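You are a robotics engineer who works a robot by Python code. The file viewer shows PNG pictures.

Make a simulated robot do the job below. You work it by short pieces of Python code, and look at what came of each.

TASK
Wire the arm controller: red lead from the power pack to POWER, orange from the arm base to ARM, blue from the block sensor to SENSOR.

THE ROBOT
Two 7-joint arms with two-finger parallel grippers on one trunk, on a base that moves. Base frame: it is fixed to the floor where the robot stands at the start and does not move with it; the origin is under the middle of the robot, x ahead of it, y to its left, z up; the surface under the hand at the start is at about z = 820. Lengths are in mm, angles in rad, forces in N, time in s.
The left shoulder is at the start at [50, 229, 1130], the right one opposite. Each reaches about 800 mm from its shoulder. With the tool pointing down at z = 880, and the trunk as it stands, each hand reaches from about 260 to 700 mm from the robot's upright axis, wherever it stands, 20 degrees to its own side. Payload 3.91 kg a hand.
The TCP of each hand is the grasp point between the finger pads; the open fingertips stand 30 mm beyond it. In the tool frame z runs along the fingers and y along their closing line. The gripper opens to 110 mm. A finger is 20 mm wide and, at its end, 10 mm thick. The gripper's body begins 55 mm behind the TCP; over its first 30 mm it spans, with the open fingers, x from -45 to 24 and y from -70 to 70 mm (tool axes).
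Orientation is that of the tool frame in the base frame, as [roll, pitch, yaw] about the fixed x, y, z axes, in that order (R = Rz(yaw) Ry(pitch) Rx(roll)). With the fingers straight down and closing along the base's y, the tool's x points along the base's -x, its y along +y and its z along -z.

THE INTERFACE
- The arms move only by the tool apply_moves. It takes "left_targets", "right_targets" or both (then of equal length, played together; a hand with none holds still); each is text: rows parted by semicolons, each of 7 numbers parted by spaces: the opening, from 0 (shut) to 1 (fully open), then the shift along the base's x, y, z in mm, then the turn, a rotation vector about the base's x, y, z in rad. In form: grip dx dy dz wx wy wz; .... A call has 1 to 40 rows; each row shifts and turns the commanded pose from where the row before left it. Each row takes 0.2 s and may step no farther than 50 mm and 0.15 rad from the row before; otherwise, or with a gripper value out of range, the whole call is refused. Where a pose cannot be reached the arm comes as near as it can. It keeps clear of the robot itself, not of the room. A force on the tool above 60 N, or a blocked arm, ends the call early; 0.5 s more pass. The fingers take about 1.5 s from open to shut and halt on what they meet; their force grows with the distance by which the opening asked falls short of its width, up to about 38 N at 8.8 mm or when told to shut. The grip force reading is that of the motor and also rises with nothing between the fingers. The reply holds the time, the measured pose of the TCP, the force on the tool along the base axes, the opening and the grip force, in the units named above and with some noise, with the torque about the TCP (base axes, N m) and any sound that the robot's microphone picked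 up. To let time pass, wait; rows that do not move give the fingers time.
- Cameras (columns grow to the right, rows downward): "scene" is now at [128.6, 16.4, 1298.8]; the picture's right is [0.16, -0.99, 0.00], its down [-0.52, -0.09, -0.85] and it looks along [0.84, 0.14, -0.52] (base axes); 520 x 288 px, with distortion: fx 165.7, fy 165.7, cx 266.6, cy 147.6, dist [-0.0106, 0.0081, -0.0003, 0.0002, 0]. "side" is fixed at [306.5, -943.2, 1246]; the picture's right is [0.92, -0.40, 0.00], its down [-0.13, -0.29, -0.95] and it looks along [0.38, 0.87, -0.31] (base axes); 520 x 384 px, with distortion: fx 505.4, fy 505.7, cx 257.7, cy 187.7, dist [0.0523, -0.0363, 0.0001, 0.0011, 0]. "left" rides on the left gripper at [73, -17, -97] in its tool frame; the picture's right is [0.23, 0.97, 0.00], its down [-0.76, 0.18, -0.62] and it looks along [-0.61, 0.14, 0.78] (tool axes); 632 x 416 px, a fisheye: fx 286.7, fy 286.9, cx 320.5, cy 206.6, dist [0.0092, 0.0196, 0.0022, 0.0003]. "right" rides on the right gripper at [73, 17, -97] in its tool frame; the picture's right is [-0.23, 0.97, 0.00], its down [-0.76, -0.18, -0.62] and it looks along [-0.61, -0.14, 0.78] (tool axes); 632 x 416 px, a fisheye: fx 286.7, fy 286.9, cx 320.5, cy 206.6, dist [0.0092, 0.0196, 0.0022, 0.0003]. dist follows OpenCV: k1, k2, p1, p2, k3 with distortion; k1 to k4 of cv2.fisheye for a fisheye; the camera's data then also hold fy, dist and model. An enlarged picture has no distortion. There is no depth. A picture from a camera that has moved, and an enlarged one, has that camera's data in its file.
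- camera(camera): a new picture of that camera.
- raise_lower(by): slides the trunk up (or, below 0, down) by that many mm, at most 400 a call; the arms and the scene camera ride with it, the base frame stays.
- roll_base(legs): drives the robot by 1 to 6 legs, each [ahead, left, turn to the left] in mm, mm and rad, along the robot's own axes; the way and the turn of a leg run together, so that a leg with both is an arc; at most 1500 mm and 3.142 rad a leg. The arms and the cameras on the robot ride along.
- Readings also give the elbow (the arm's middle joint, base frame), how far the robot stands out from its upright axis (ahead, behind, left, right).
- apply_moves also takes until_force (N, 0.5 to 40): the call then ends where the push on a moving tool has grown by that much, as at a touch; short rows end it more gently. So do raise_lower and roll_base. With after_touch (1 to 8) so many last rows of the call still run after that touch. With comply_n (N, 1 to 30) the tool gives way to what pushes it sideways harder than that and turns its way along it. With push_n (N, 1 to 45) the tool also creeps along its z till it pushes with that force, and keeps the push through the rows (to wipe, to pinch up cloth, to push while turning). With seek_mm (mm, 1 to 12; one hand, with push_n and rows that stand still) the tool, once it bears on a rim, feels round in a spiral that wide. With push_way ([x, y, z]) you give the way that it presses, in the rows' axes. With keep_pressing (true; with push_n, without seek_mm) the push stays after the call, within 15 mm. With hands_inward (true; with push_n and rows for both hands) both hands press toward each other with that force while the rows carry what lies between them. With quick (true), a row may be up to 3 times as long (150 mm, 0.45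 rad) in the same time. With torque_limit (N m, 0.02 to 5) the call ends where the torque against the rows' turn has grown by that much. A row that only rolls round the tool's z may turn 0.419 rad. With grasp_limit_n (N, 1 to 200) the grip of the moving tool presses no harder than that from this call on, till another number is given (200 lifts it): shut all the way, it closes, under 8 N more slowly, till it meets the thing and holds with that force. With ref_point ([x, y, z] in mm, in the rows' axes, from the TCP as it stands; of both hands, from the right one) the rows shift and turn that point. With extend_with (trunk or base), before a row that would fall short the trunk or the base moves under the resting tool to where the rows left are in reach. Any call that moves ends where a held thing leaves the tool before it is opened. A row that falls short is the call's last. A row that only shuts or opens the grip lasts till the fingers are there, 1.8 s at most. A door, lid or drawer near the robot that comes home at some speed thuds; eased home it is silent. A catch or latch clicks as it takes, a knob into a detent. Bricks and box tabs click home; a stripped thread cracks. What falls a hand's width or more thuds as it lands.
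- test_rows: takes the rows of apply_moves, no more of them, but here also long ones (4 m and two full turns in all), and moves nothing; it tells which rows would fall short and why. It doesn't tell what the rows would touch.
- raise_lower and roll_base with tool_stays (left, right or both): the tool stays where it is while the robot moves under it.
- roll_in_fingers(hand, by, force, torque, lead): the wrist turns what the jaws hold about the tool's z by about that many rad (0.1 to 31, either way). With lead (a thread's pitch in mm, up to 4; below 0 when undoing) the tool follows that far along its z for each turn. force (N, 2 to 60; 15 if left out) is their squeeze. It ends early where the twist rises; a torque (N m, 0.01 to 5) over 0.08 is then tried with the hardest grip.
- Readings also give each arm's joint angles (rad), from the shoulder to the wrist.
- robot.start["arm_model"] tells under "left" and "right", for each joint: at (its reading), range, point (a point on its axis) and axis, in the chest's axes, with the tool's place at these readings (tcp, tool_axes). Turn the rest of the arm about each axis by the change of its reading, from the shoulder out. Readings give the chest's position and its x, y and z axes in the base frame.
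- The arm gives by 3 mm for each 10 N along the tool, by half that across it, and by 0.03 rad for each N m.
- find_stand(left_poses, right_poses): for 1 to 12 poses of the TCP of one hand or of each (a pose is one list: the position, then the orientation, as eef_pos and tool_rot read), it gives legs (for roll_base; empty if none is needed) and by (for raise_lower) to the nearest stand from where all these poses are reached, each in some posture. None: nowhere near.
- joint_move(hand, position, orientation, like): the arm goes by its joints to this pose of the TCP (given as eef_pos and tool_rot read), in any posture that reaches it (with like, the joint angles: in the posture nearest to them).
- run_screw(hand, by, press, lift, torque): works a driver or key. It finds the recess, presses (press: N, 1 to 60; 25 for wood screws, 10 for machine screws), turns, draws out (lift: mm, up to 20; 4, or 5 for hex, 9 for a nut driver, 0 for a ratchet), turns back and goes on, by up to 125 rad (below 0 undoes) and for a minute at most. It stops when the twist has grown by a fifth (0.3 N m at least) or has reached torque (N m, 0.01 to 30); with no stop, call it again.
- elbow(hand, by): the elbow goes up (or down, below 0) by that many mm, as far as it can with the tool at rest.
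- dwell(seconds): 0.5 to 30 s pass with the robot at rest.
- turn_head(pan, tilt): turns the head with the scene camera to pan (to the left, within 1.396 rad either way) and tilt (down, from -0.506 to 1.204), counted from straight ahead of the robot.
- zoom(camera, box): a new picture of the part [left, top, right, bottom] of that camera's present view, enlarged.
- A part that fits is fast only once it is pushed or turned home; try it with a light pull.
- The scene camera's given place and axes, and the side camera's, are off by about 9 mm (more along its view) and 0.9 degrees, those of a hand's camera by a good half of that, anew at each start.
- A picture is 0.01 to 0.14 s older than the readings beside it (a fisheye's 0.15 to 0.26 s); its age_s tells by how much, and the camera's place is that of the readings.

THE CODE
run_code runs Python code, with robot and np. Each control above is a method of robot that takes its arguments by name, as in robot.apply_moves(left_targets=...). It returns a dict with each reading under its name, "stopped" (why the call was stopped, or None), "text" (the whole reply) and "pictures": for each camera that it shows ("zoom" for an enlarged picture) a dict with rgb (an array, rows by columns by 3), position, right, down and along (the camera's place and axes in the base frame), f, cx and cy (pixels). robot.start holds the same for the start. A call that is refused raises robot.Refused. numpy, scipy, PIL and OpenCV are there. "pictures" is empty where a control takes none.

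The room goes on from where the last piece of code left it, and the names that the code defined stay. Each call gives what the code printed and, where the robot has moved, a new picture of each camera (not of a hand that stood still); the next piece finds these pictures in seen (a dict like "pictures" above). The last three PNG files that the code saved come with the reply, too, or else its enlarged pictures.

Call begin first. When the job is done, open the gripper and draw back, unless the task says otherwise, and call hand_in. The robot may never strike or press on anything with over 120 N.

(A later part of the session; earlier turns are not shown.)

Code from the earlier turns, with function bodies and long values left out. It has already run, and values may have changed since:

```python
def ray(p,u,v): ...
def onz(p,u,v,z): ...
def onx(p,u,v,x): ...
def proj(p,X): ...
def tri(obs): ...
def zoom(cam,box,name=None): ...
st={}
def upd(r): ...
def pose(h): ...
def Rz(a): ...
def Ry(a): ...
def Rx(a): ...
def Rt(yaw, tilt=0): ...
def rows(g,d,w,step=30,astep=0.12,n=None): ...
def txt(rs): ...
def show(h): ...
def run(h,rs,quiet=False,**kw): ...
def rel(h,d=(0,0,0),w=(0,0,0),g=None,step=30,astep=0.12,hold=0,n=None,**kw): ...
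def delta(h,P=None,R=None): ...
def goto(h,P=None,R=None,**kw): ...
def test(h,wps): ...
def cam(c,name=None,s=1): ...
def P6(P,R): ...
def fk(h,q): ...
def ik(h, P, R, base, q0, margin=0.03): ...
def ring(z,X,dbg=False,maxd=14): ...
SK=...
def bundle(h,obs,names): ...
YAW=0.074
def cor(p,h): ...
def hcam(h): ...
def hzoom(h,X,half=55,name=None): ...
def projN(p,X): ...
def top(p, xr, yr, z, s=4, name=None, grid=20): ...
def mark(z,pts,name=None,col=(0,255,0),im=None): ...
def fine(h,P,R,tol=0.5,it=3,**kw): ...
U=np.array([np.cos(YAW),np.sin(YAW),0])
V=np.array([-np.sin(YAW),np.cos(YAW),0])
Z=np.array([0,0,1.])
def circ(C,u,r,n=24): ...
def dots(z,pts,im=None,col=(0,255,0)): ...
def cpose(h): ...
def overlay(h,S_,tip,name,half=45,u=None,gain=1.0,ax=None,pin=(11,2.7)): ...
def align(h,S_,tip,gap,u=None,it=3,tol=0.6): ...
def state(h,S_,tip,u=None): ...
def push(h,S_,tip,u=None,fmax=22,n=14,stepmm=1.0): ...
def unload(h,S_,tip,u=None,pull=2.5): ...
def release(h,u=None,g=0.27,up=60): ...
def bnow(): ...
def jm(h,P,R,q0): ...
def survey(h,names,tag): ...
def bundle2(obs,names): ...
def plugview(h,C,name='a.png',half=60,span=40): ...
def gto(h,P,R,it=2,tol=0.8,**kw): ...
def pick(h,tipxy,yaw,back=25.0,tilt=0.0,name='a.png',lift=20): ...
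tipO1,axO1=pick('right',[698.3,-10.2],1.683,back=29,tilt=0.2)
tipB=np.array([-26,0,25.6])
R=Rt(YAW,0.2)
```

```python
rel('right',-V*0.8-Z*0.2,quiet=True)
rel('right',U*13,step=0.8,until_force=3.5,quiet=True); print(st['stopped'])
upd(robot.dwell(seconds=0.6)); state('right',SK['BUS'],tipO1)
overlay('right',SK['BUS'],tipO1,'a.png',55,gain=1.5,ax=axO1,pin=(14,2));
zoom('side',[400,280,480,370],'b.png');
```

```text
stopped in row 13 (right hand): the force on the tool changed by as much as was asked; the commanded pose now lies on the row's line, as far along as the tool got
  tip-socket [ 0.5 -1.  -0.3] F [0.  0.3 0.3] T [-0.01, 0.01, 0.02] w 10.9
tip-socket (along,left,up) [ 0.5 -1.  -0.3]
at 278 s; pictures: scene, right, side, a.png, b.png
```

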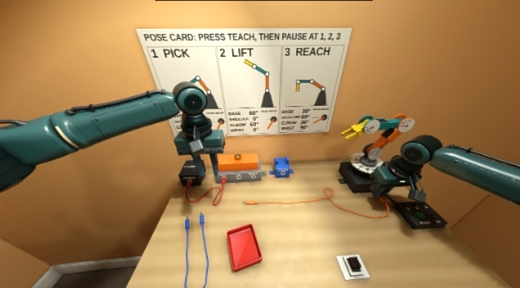

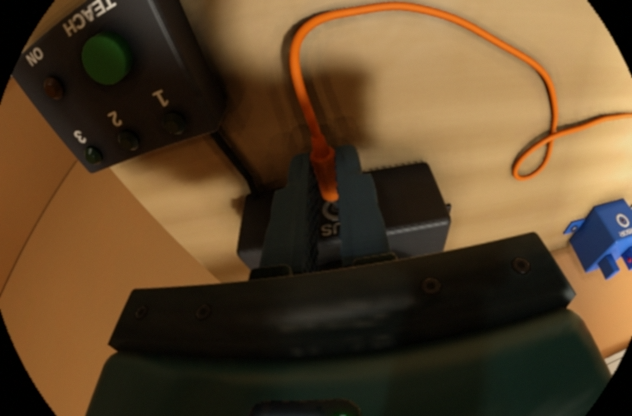

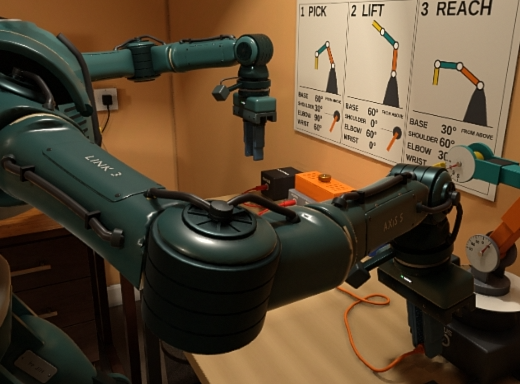

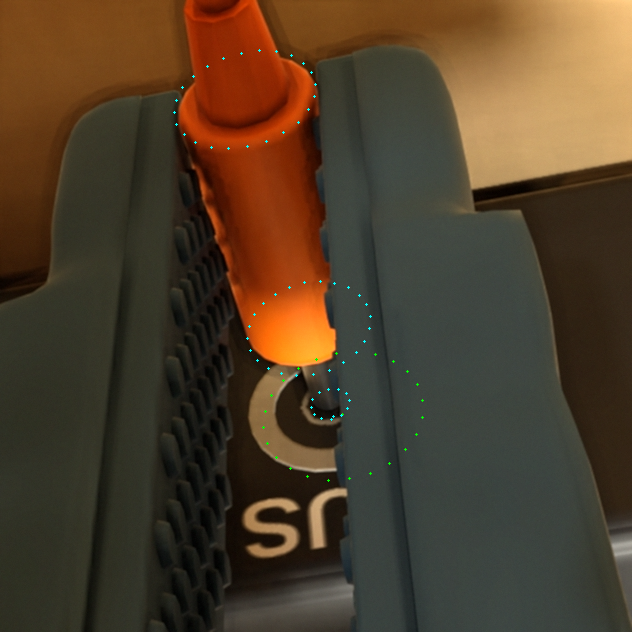

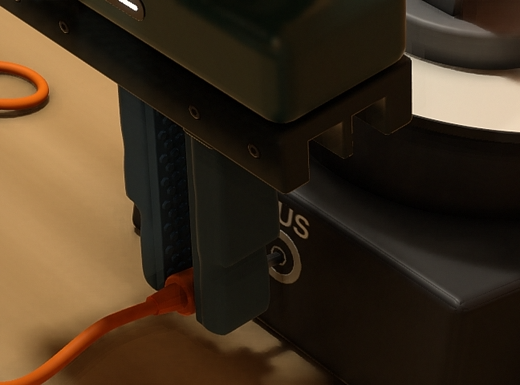

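```python
push('right',SK['BUS'],tipO1,fmax=13,n=12)
overlay('right',SK['BUS'],tipO1,'a.png',55,gain=1.5,ax=axO1,pin=(14,2));
zoom('side',[400,240,510,370],'b.png');
```

```text
tip-socket [2.7 0.1 1.7] F [-1.4  0.1  0.9] T [-0.01, 0.0, 0.0] w 10.9
  tip-socket [2.5 0.7 0.8] F [-2.8 -0.2  0.1] T [0.01, 0.07, 0.02] w 10.9
  tip-socket [ 2.9 -1.1  0.4] F [-3.9 -0.5  0.3] T [0.03, 0.07, 0.03] w 10.9
  tip-socket [ 3.4 -1.   0.5] F [-5.1  0.6  0.6] T [0.01, 0.08, 0.03] w 10.9
  tip-socket [ 4.  -0.  -0.3] F [-5.   0.3  0.5] T [-0.01, 0.12, 0.01] w 10.9
  tip-socket [6.  0.3 1.4] F [-2.8 -0.6 -0.3] T [-0.01, 0.1, -0.02] w 10.9
  tip-socket [7.2 0.1 1.1] F [-3.8 -1.9  0.4] T [-0.01, 0.11, -0.01] w 10.9
  tip-socket [ 7.3 -0.1  1.3] F [-5.1 -0.2  1.5] T [0.0, 0.12, -0.03] w 10.9
  tip-socket [8.6 1.3 1.3] F [-7.4  0.4  1.2] T [0.03, 0.17, 0.04] w 10.9
  tip-socket [ 8.2 -0.3  1.1] F [-7.3 -0.1  0.5] T [-0.01, 0.2, 0.02] w 10.9
  tip-socket [ 8.3 -0.9  2.3] F [-9.9 -1.2  1.5] T [-0.01, 0.19, -0.01] w 10.9
  tip-socket [9.  0.2 1.4] F [-11.5  -1.6   2.8] T [-0.02, 0.24, -0.02] w 10.9
tip-socket (along,left,up) [9.  0.2 1.4]
at 289 s; pictures: scene, right, side, a.png, b.png
```

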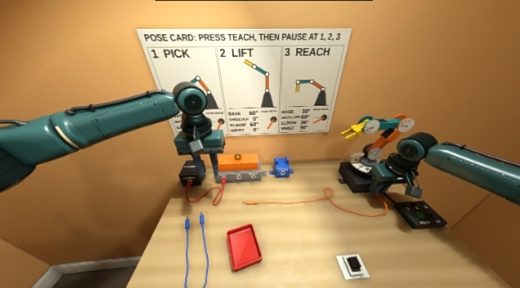

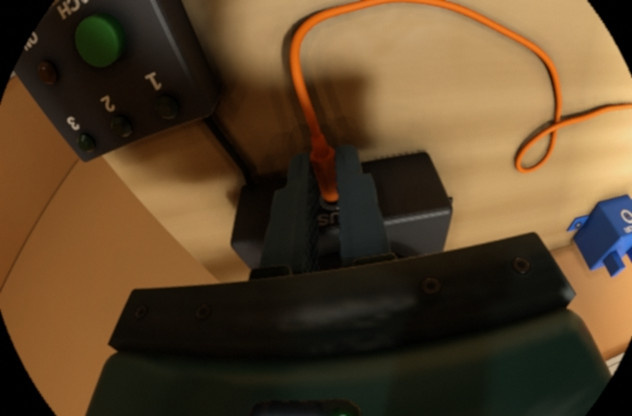

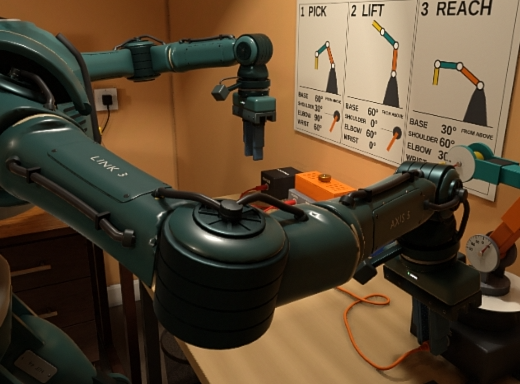

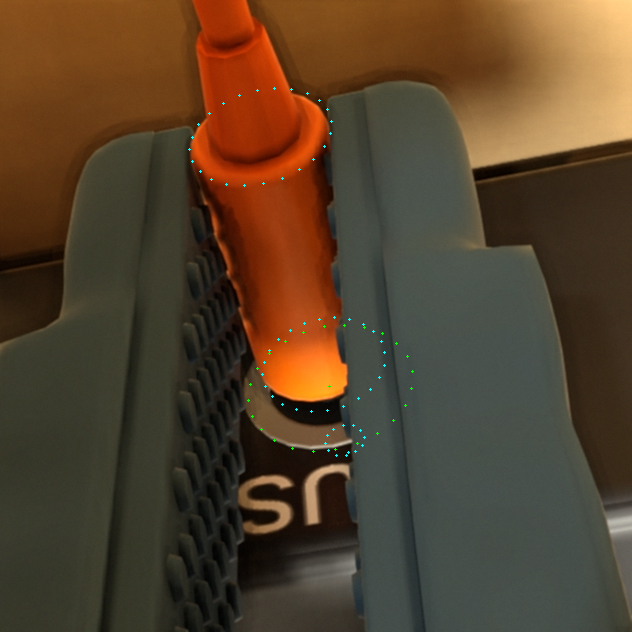

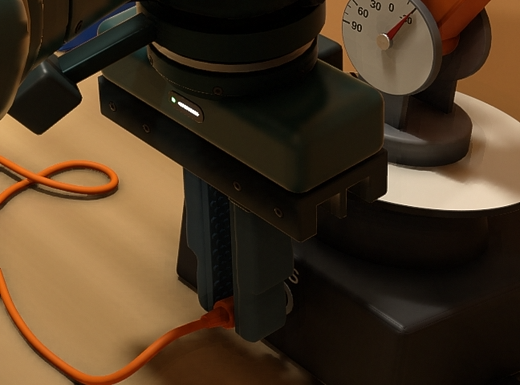

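```python
push('right',SK['BUS'],tipO1,fmax=19,n=12)
overlay('right',SK['BUS'],tipO1,'a.png',55,gain=1.5,ax=axO1,pin=(14,2));
unload('right',SK['BUS'],tipO1,pull=2)
overlay('right',SK['BUS'],tipO1,'b.png',55,gain=1.5,ax=axO1,pin=(14,2));
```

```text
tip-socket [ 9.2 -0.1  1.5] F [-11.6  -1.1   0.5] T [0.0, 0.27, -0.01] w 10.9
  tip-socket [11.3 -0.2  1.3] F [-9.3 -0.5 -0.5] T [-0.02, 0.28, -0.04] w 10.9
  tip-socket [11.3 -0.2  1.3] F [-8.1 -0.8 -0.6] T [-0.05, 0.25, -0.03] w 10.9
  tip-socket [13.2  0.3  2.3] F [-9.  -0.3 -1.8] T [0.05, 0.23, 0.02] w 10.9
heard: snap
  tip-socket [13.7  0.2  2.3] F [-12.2   0.    0.7] T [-0.04, 0.24, 0.02] w 10.9
  tip-socket [13.3  1.3  1.8] F [-14.6  -1.3   1.3] T [-0.01, 0.31, -0.06] w 10.9
  tip-socket [13.6  0.1  1. ] F [-18.    0.7   2.5] T [0.02, 0.33, -0.01] w 10.9
  tip-socket [13.9 -0.   2.2] F [-20.   -1.    2.6] T [0.0, 0.37, -0.03] w 10.9
tip-socket (along,left,up) [13.9 -0.   2.2]
  tip-socket [13.9  0.1  2.2] F [-17.   -1.2   0.7] T [-0.03, 0.36, 0.02] w 10.9
  tip-socket [13.9 -0.1  1.6] F [-13.1  -0.6  -0.1] T [-0.03, 0.29, -0.01] w 10.9
  tip-socket [12.8 -0.5  0.2] F [-9.  -0.9 -0.4] T [0.0, 0.24, -0.01] w 10.9
  tip-socket [13.   0.3  1.3] F [-3.6 -1.3 -2. ] T [-0.06, 0.2, -0.01] w 10.9
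  tip-socket [13.5 -0.7  1. ] F [-2.2  0.9 -3. ] T [-0.01, 0.13, -0.05] w 10.9
  tip-socket [12.8 -0.2  0.8] F [-0.1 -0.1 -2.8] T [-0.01, 0.08, 0.0] w 10.9
  tip-socket [13.  -0.5  1.5] F [-0.4  1.2 -1. ] T [-0.03, 0.06, -0.03] w 10.9
  tip-socket [13.7 -0.3  1. ] F [ 3.  -0.3  0. ] T [-0.01, 0.0, -0.02] w 10.9
tip-socket (along,left,up) [13.7 -0.3  1. ]
at 303 s; pictures: scene, right, side, a.png, b.png
```

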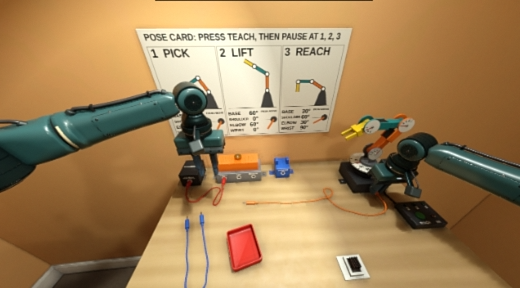

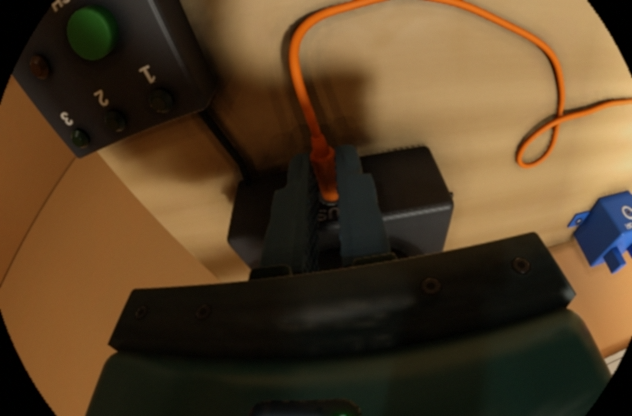

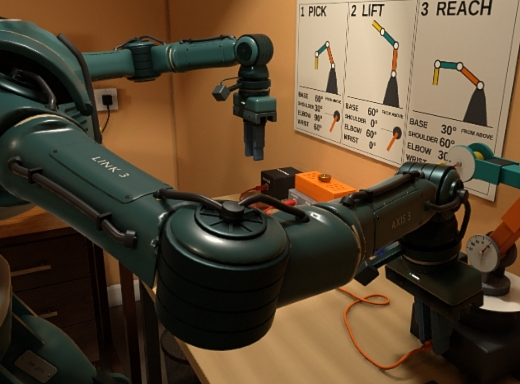

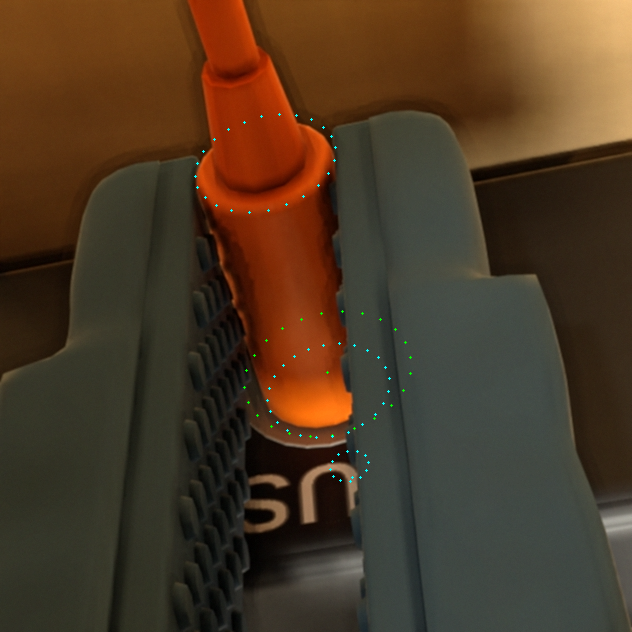

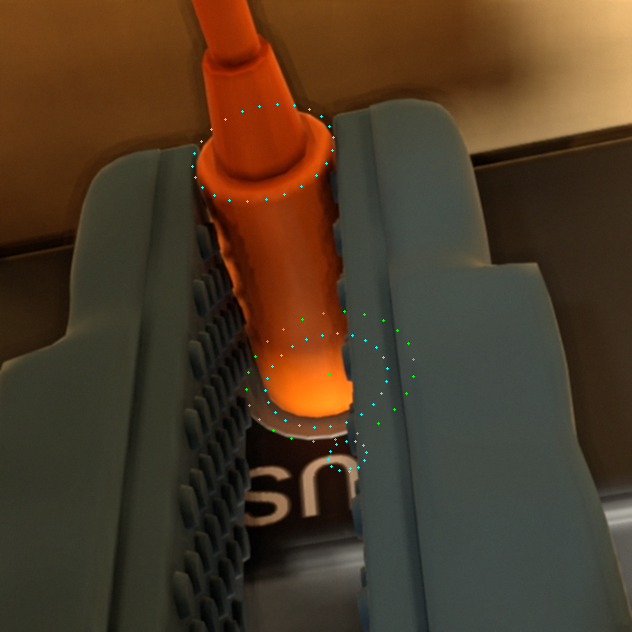

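```python
rel('right',U*0.5,hold=2,quiet=True)
rel('right',g=0.27,hold=2,quiet=True)
rel('right',Z*40-U*14,step=10,until_force=6)
goto('right',[640,-500,970],Rt(0.4,0.1),hold=2,quiet=True)
hzoom('right',SK['BUS']-U*15,45,'b.png')
goto('right',[600,-500,1020],Rt(0.1,0.0),quiet=True)
goto('left',[700,-50,950],Rt(1.5),g=0.3,quiet=True)
goto('left',[703,-82,890],Rt(1.5),hold=2)
z=plugview('left',[703,-80],span=45,half=70)
```

```text
right t 307.7 P [ 703.9 -519.3  915.5] rot [3.141, 0.202, -3.065] F [0.1, 0.5, -0.2] T [-0.01, -0.04, 0.03] w 29.9 gf 0.1 stop None
    ["right joints allow a turn about the tool's z of: [2.618, -3.316]"]
left t 314.3 P [704.3 -83.4 889.4] rot [-3.141, 0.002, -1.644] F [0.3, -0.6, 0.0] T [0.01, -0.02, 0.0] w 32.5 gf 0.1 stop None
    ["left joints allow a turn about the tool's z of: [5.585, -0.349]"]
at 314 s; pictures: scene, right, left, side, b.png, a.png
```

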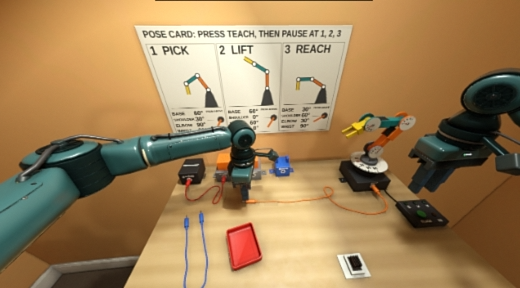

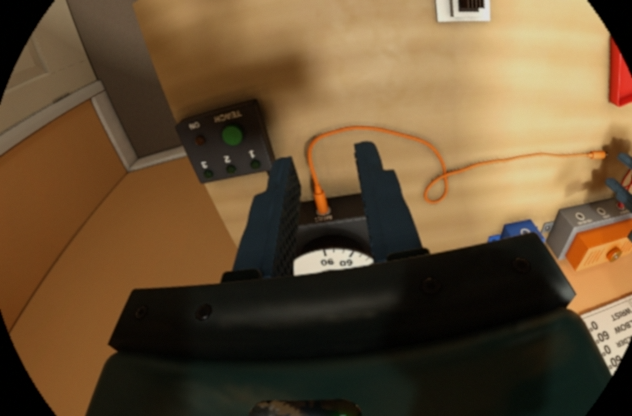

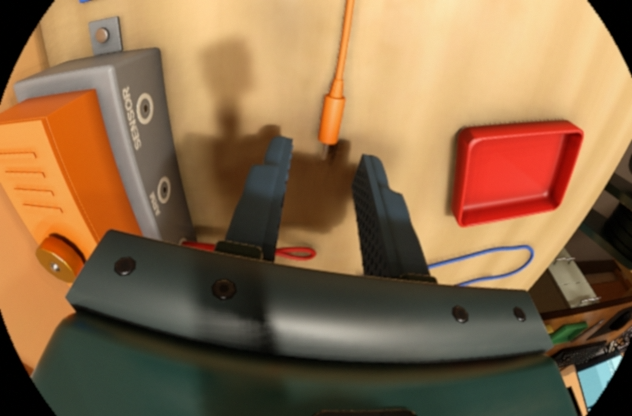

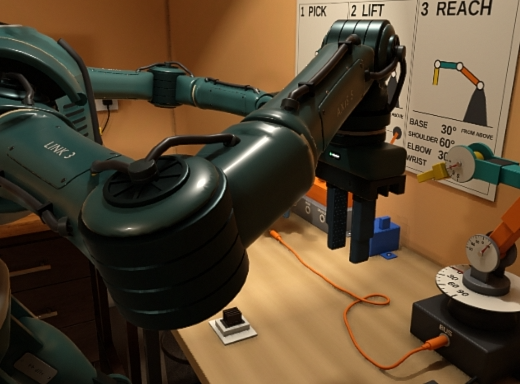

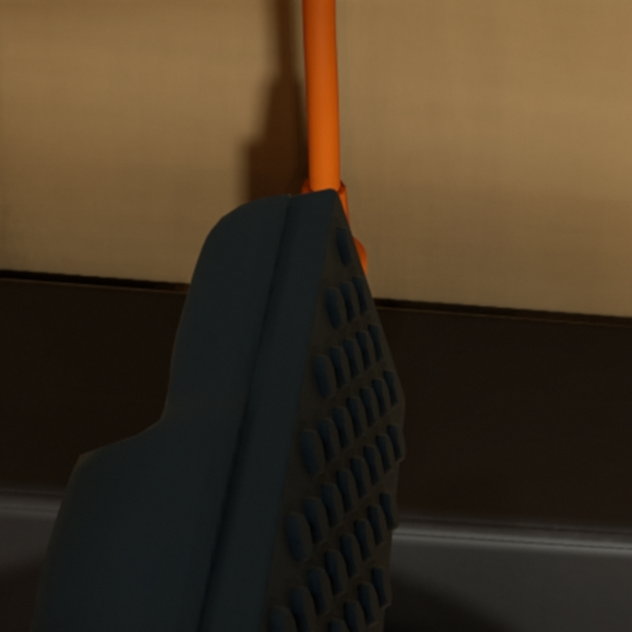

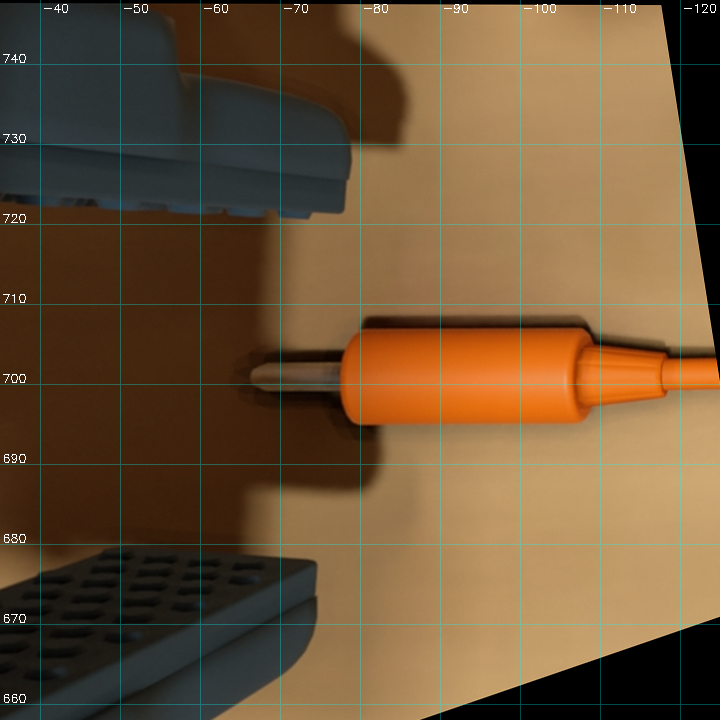

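```python
tipO2,axO2=pick('left',[701,-66.2],1.575,back=29.5)
goto('left',[725,-70,895],Rt(0.8),step=10,astep=0.08,quiet=True)
goto('left',SK['ARM']-U*22-Rt(YAW)@tipO2+Z*3,Rt(YAW),step=10,astep=0.08)
goto('left',None,Rt(YAW),quiet=True)
align('left',SK['ARM']+Z*0.2,tipO2,5,it=3)
overlay('left',SK['ARM'],tipO2,'b.png',55,gain=1.3,pin=(14,2));
zoom('scene',[170,130,430,280],'c.png');
```

```text
left t 318.9 P [701.7 -94.6 849.6] rot [3.141, -0.005, -1.567] F [0.0, 0.5, 0.1] T [0.0, -0.02, 0.02] w 10.7 gf 38.3 stop None
    ["left joints allow a turn about the tool's z of: [5.585, -0.349]"]
cam pose [701.3 -95.8 850.3] wanted [701.1 -95.7 851.3]
left t 320.2 P [702.4 -96.1 870. ] rot [3.141, -0.005, -1.567] F [0.5, 0.7, -0.4] T [0.02, 0.01, 0.01] w 10.7 gf 38.3 stop None
    ["left joints allow a turn about the tool's z of: [5.585, -0.349]"]
tip in tool [-29.7   0.   24.2] [-1.0, 0.0, -0.005]
left t 325.2 P [749.1 -47.3 875.4] rot [-3.141, -0.002, -3.062] F [0.6, -0.1, 0.4] T [-0.01, 0.0, -0.01] w 10.7 gf 37.7 stop None
    ["left joints allow a turn about the tool's z of: [4.014, -1.92]"]
left t 328.0 P [765.7 -44.3 871.5] rot [-3.14, -0.002, -3.072] F [-0.2, -0.7, -0.4] T [0.01, -0.01, -0.01] w 10.7 gf 37.6 stop None
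tip-socket (along,left,up) [-5.1 -0.4  0.5]
at 328 s; pictures: scene, left, side, a.png, b.png, c.png
```

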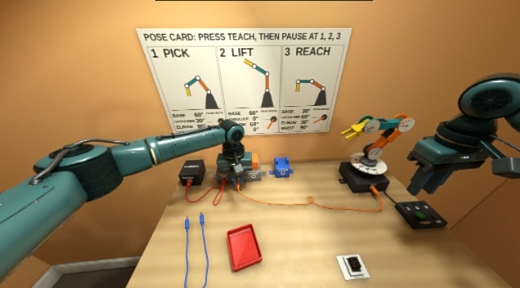

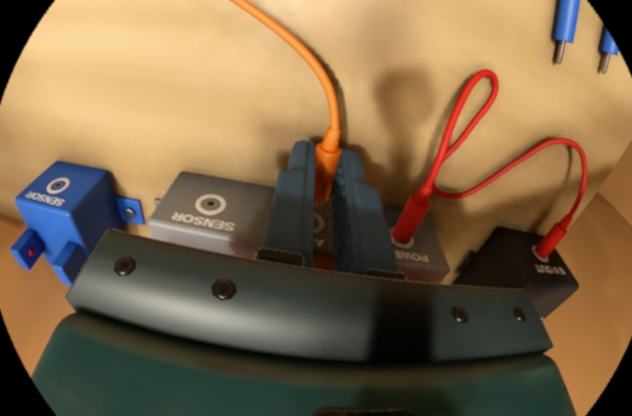

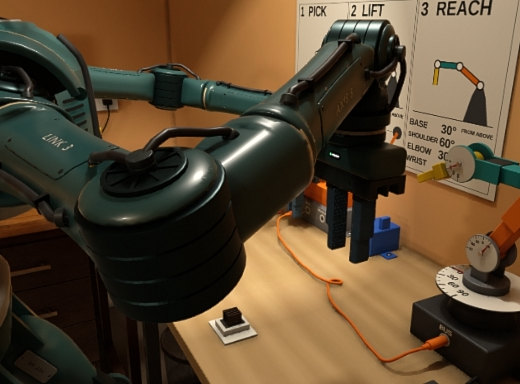

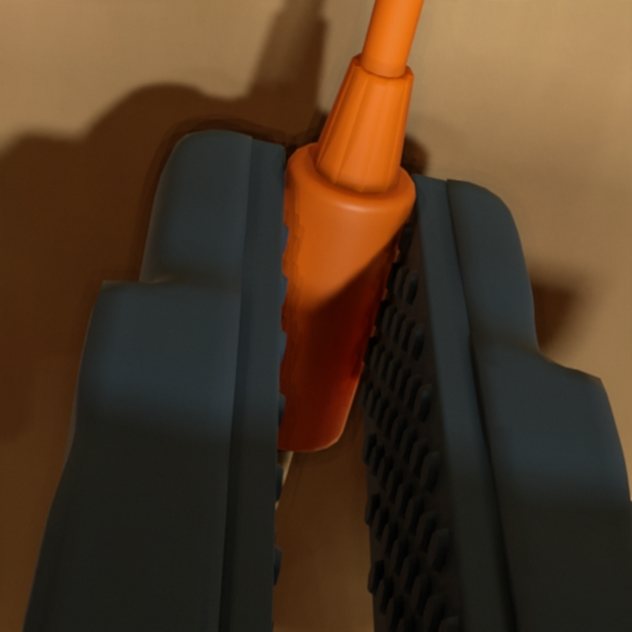

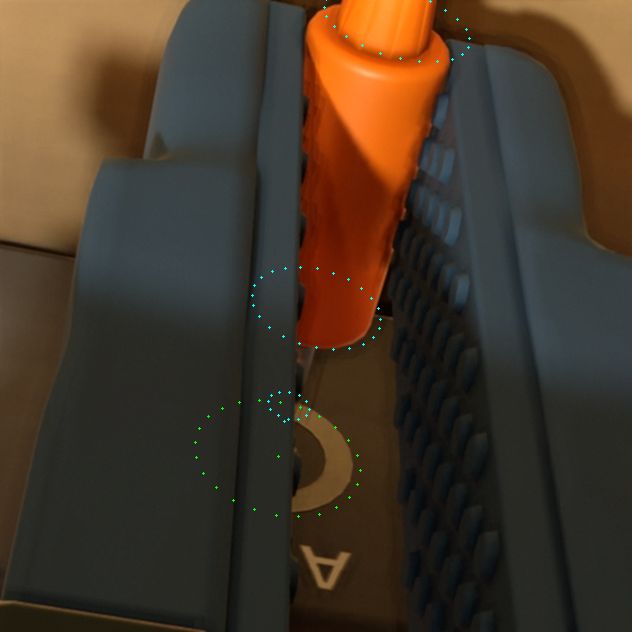

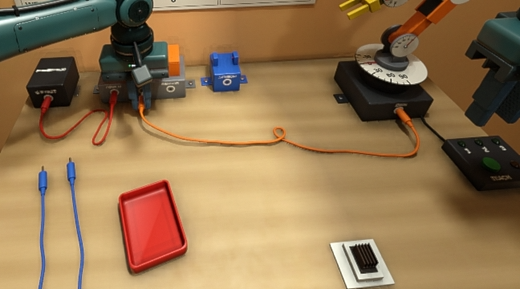

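```python
rel('left',V*0.2,quiet=True)
rel('left',U*12,step=0.8,until_force=3.5,quiet=True); print(st['stopped'])
upd(robot.dwell(seconds=0.6)); state('left',SK['ARM'],tipO2)
overlay('left',SK['ARM'],tipO2,'a.png',55,gain=1.5,pin=(14,2));
push('left',SK['ARM'],tipO2,fmax=8,n=8)
overlay('left',SK['ARM'],tipO2,'b.png',55,gain=1.5,pin=(14,2));
```

```text
stopped in row 10 (left hand): the force on the tool changed by as much as was asked; the commanded pose now lies on the row's line, as far along as the tool got
  tip-socket [ 1.6 -0.9  0.6] F [-1.  -1.2  0.7] T [0.0, -0.06, -0.02] w 10.7
tip-socket (along,left,up) [ 1.6 -0.9  0.6]
  tip-socket [ 1.9 -0.9  0.5] F [-3.1  0.5  2.2] T [0.0, -0.02, 0.05] w 10.7
  tip-socket [ 2.4 -0.8  0.6] F [-2.2  0.8  1.7] T [0.06, -0.01, 0.07] w 10.7
  tip-socket [2.9 0.3 0.6] F [-3.1  0.6  1.2] T [0.03, 0.04, 0.01] w 10.7
  tip-socket [ 3.2 -0.7  1.1] F [-3.1 -0.9  0.2] T [0.01, 0.09, -0.01] w 10.7
  tip-socket [ 3.2 -0.6  1.1] F [-4.3 -1.2 -0.2] T [-0.02, 0.1, 0.02] w 10.7
  tip-socket [ 5.9 -0.7  0.2] F [-3.1 -0.9  0.2] T [0.01, 0.08, 0.0] w 10.7
  tip-socket [ 6.9  0.2 -0.2] F [-2.9 -1.7  1.5] T [-0.03, 0.01, 0.01] w 10.7
  tip-socket [6.7 0.  0.9] F [-4.4  0.8  0.4] T [0.04, 0.09, 0.04] w 10.7
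tip-socket (along,left,up) [6.7 0.  0.9]
at 339 s; pictures: scene, left, side, a.png, b.png
```

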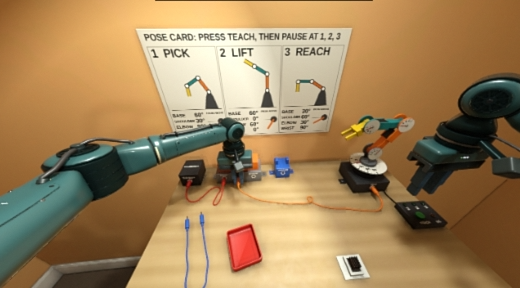

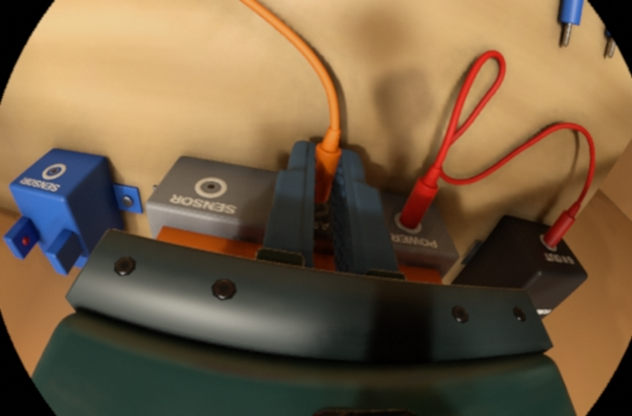

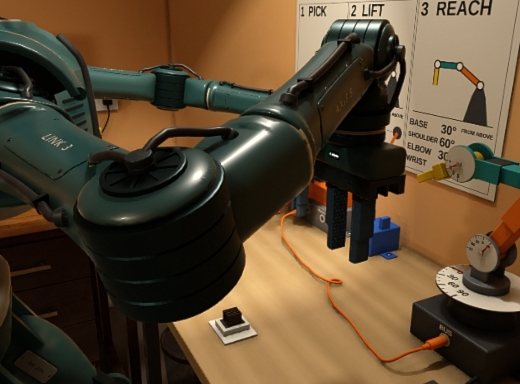

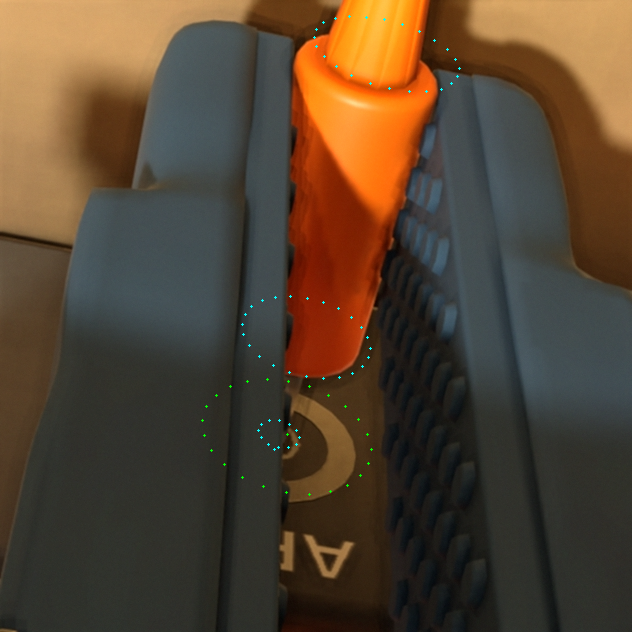

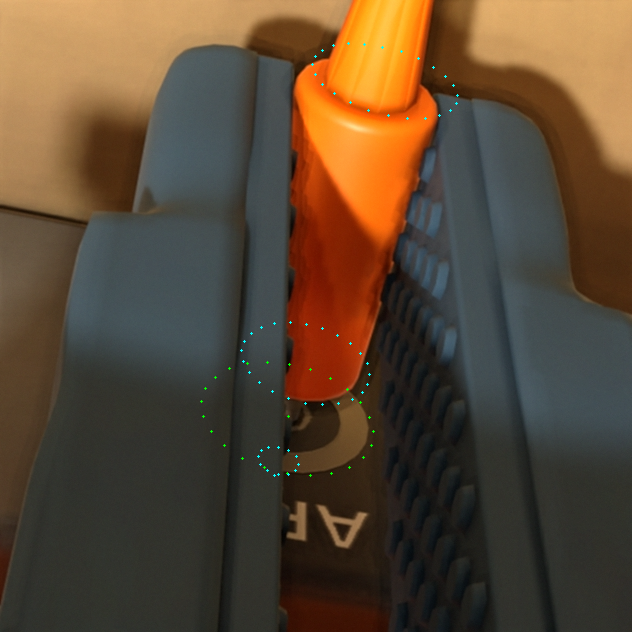

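```python
push('left',SK['ARM'],tipO2,fmax=18,n=18)
unload('left',SK['ARM'],tipO2,pull=2)
overlay('left',SK['ARM'],tipO2,'a.png',55,gain=1.5,pin=(14,2));
```

```text
tip-socket [7.9 0.  0.6] F [-6.1  0.8  0.7] T [0.02, 0.09, 0.1] w 10.7
  tip-socket [7.  0.5 0.8] F [-7.8 -0.1  1.7] T [-0.02, 0.2, 0.06] w 10.7
  tip-socket [7.  0.4 0.5] F [-9.8  0.6  1. ] T [-0.03, 0.18, 0.04] w 10.7
  tip-socket [ 8.9 -0.6  0.1] F [-10.7   0.1   1.2] T [0.03, 0.22, 0.03] w 10.7
  tip-socket [ 9.3 -0.6  0.2] F [-11.4  -0.7   1.8] T [0.03, 0.23, 0.01] w 10.7
  tip-socket [10.9 -0.5  0.5] F [-8.2 -0.8  0.7] T [-0.02, 0.21, 0.03] w 10.7
  tip-socket [11.4 -0.7  0.5] F [-8.4 -0.4  0.7] T [0.0, 0.2, 0.06] w 10.7
heard: snap
  tip-socket [12.8 -0.3  0.1] F [-9.3 -0.3  0.4] T [-0.01, 0.2, 0.05] w 10.7
  tip-socket [12.7 -0.6  0. ] F [-11.2   1.   -0.4] T [-0.03, 0.22, 0.08] w 10.7
  tip-socket [12.6 -0.4 -0.1] F [-13.9  -1.6   1.4] T [-0.03, 0.24, 0.08] w 10.7
  tip-socket [12.6 -0.2  1.3] F [-14.7  -1.4   1.9] T [-0.06, 0.29, 0.08] w 10.7
  tip-socket [12.3  0.4  1.3] F [-19.4   1.9   2.6] T [0.02, 0.35, 0.06] w 10.7
  tip-socket [12.2 -1.   1.8] F [-13.6  -1.   -0.7] T [-0.02, 0.3, 0.07] w 10.7
  tip-socket [12.8  0.7  2.8] F [-10.9  -2.4  -0.8] T [-0.03, 0.26, 0.03] w 10.7
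  tip-socket [13.2 -0.3  0.9] F [-6.9 -2.9 -1.3] T [-0.04, 0.21, -0.01] w 10.7
  tip-socket [12.8 -0.7  1.1] F [-2.8 -0.7 -1.9] T [-0.04, 0.16, 0.02] w 10.7
  tip-socket [12.6 -1.1  1.4] F [-1.9 -1.4  0.2] T [-0.01, 0.11, -0.01] w 10.7
  tip-socket [12.6 -1.2  1.5] F [ 0.1 -2.2 -2.6] T [-0.07, 0.07, 0.0] w 10.7
  tip-socket [12.6 -1.2  1.4] F [-0.4 -2.1 -3.2] T [-0.02, 0.08, -0.05] w 10.7
  tip-socket [13.2  0.7  3. ] F [ 2.2 -0.4 -2.3] T [-0.05, 0.03, 0.04] w 10.7
tip-socket (along,left,up) [13.2  0.7  3. ]
at 357 s; pictures: scene, left, side, a.png
```

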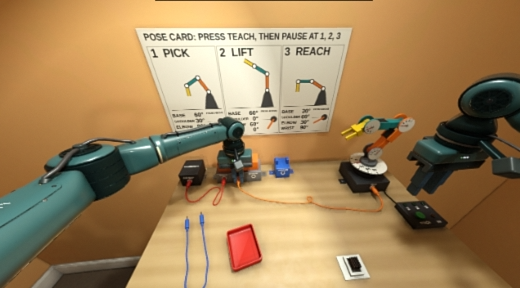

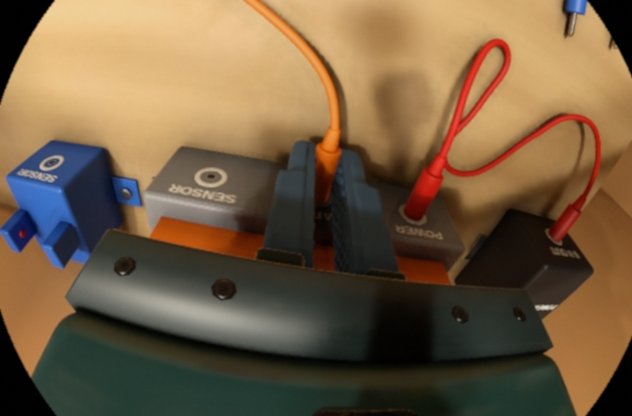

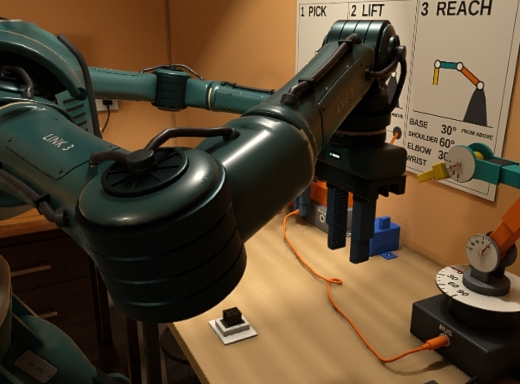

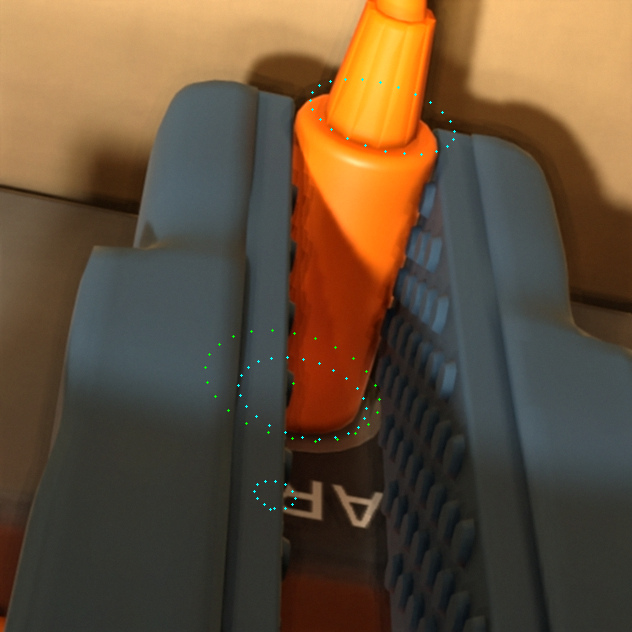

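```python
release('left')
goto('left',[700,-40,980],Rt(YAW),quiet=True)
goto('right',[570,-470,1060],Rt(0.0),quiet=True)
r=upd(robot.roll_base(legs=[[5,-78,0]])); print(r['stopped'],st['robot x, y, heading'])
goto('left',[745,-205,925],Rt(YAW),g=0.9,hold=2)
z=hzoom('left',SK['sensor'],80); b=ring(z,SK['sensor']); print(onx(z,b[1],b[2],SK['sensor'][0]),SK['sensor'])
top(z,[790,870],[-255,-170],820,s=8,name='b.png',grid=10)
goto('left',[640,40,960],Rt(0.35),g=0.3,quiet=True)
goto('left',[636,54,890],Rt(0.35),hold=2)
z=plugview('left',[638,68],span=50,half=75)
```

```text
left t 361.3 P [778.1 -44.  933.2] rot [-3.138, 0.005, -3.076] F [-0.5, -0.1, -1.4] T [0.0, 0.0, -0.02] w 29.6 gf 0.1 stop None
    ["left joints allow a turn about the tool's z of: [3.84, -2.094]"]
None [217.2, -216.6, 0.002]
left t 366.5 P [ 745.7 -206.2  924.1] rot [-3.141, 0.002, -3.064] F [0.5, 0.1, 0.8] T [0.04, -0.02, -0.01] w 98.5 gf 0.0 stop None
    ["left joints allow a turn about the tool's z of: [4.014, -1.92]"]
[ 821.8 -212.1  847.2] [ 821.8 -212.   846.9]
left t 370.0 P [636.9  56.1 888.7] rot [3.141, -0.001, -2.794] F [0.5, -1.1, -0.6] T [0.0, -0.03, -0.02] w 33.3 gf 0.0 stop None
    ["left joints allow a turn about the tool's z of: [4.189, -1.745]"]
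at 370 s; pictures: scene, right, left, side, b.png, a.png
```

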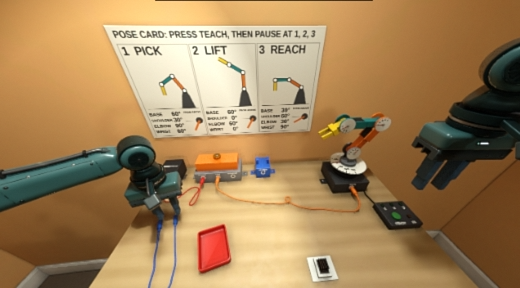

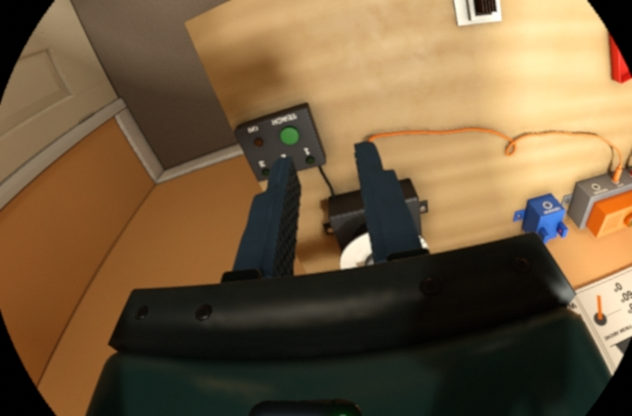

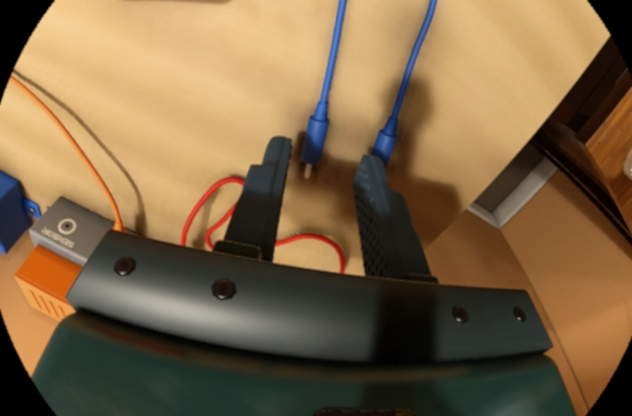

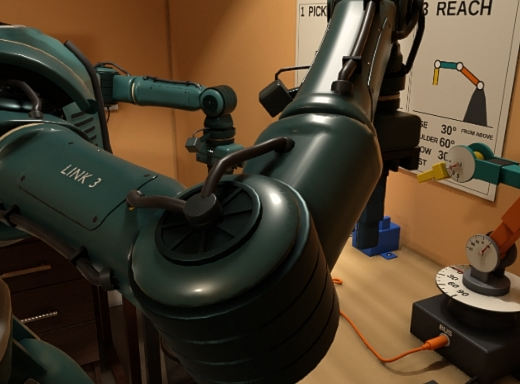

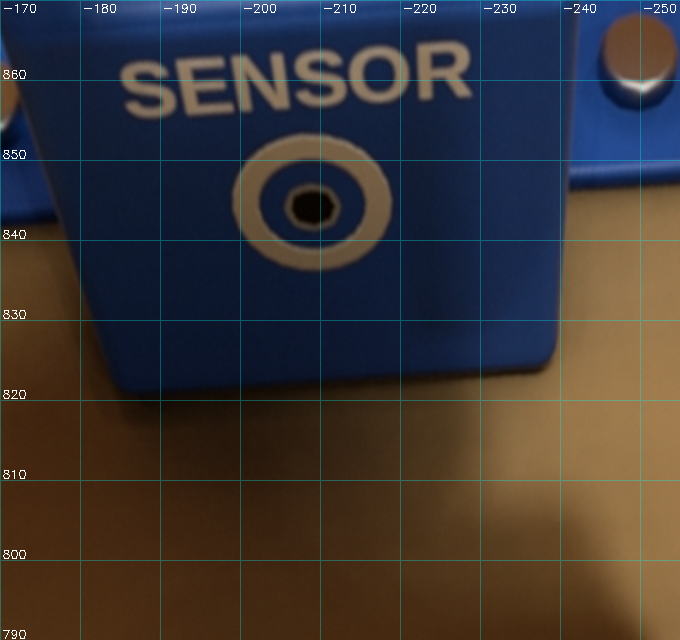

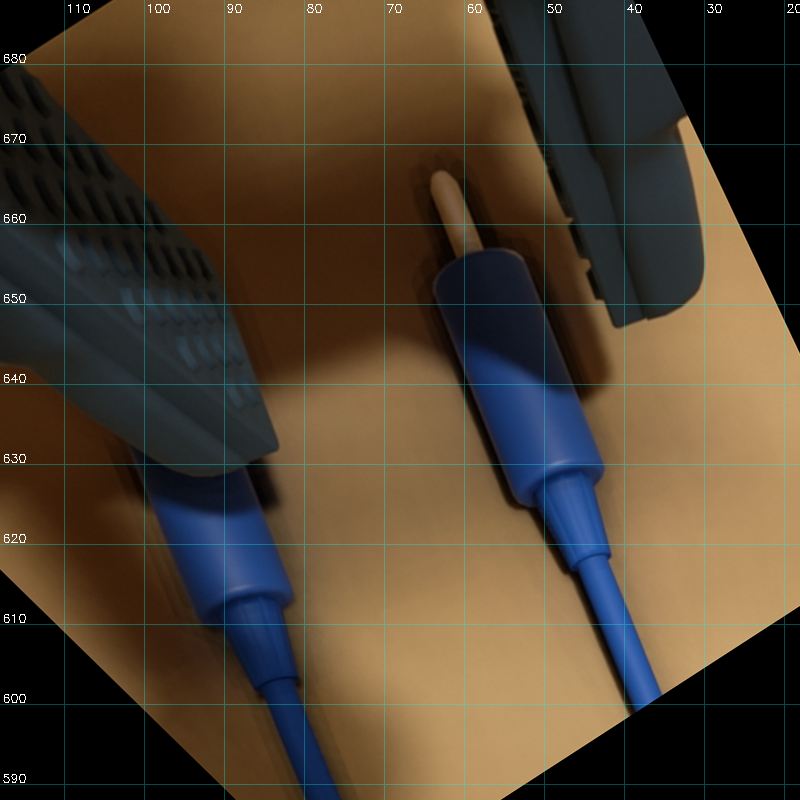

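```python
tipU1,axU1=pick('left',[666.5,63.2],0.37,back=29.5)
goto('left',[610,30,960],Rt(0.2),step=15,quiet=True)
goto('left',[620,-10,1050],Rt(-0.2),step=15,quiet=True)
goto('left',[680,-110,1010],Rt(-0.5),step=15,hold=2)
zoom('scene',[130,130,400,287],'b.png');
```

```text
left t 374.5 P [640.1  52.6 851.4] rot [3.138, 0.0, -2.771] F [-0.2, -0.2, 0.6] T [0.0, -0.02, 0.0] w 10.6 gf 38.6 stop None
    ["left joints allow a turn about the tool's z of: [4.189, -1.745]"]
cam pose [639.   52.2 851.4] wanted [639.   52.5 851.3]
left t 375.8 P [637.9  51.7 869.6] rot [3.138, 0.0, -2.771] F [-0.6, 0.8, 0.6] T [0.03, 0.01, 0.02] w 10.6 gf 38.3 stop None
    ["left joints allow a turn about the tool's z of: [4.189, -1.745]"]
tip in tool [-29.6   0.   25.4] [-1.0, -0.001, -0.0]
left t 382.0 P [ 682.5 -108.8 1009. ] rot [3.136, 0.0, 2.644] F [-1.3, 0.4, 0.0] T [-0.02, 0.0, 0.02] w 10.6 gf 38.3 stop None
    ["left joints allow a turn about the tool's z of: [3.665, -2.269]"]
at 382 s; pictures: scene, left, side, a.png, b.png
```

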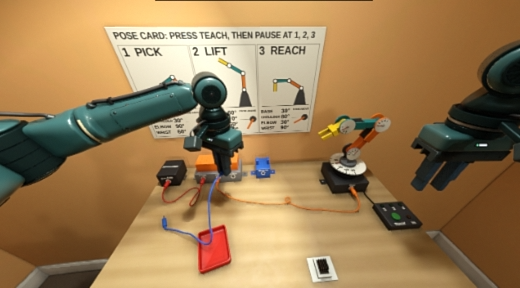

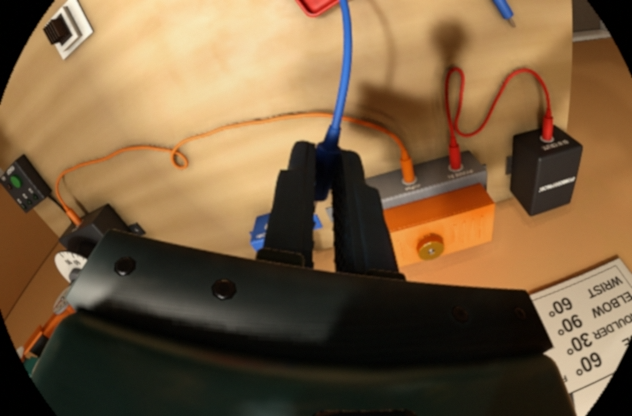

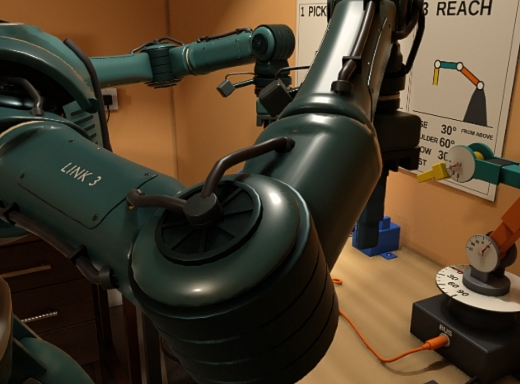

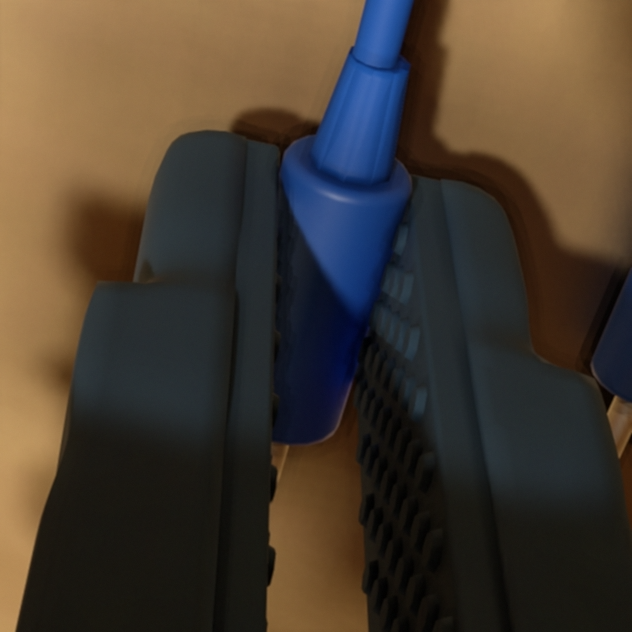

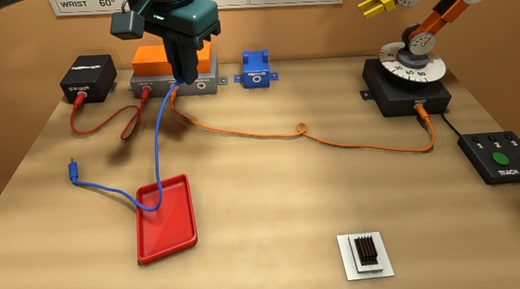

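```python
goto('left',[750,-160,990],Rt(-0.3),step=12,quiet=True)
goto('left',[765,-212,910],Rt(YAW),step=12,quiet=True)
goto('left',SK['sensor']-U*20-Rt(YAW)@tipU1+Z*2,Rt(YAW-0.005),step=10)
align('left',SK['sensor']+Z*0.3,tipU1,5,it=3)
overlay('left',SK['sensor'],tipU1,'a.png',55,gain=1.5,pin=(14,2));
zoom('scene',[130,130,400,287],'b.png');
```

```text
left t 391.6 P [ 773.3 -215.9  874.6] rot [-3.14, -0.005, -3.07] F [-0.8, -0.6, -0.8] T [0.0, 0.0, 0.0] w 10.6 gf 38.4 stop None
    ["left joints allow a turn about the tool's z of: [3.84, -2.094]"]
left t 394.5 P [ 786.9 -214.4  870.9] rot [-3.14, -0.005, -3.07] F [0.1, 0.5, 0.4] T [0.03, 0.0, 0.01] w 10.6 gf 38.3 stop None
tip-socket (along,left,up) [-4.  -0.9 -1.2]
at 395 s; pictures: scene, left, side, a.png, b.png
```

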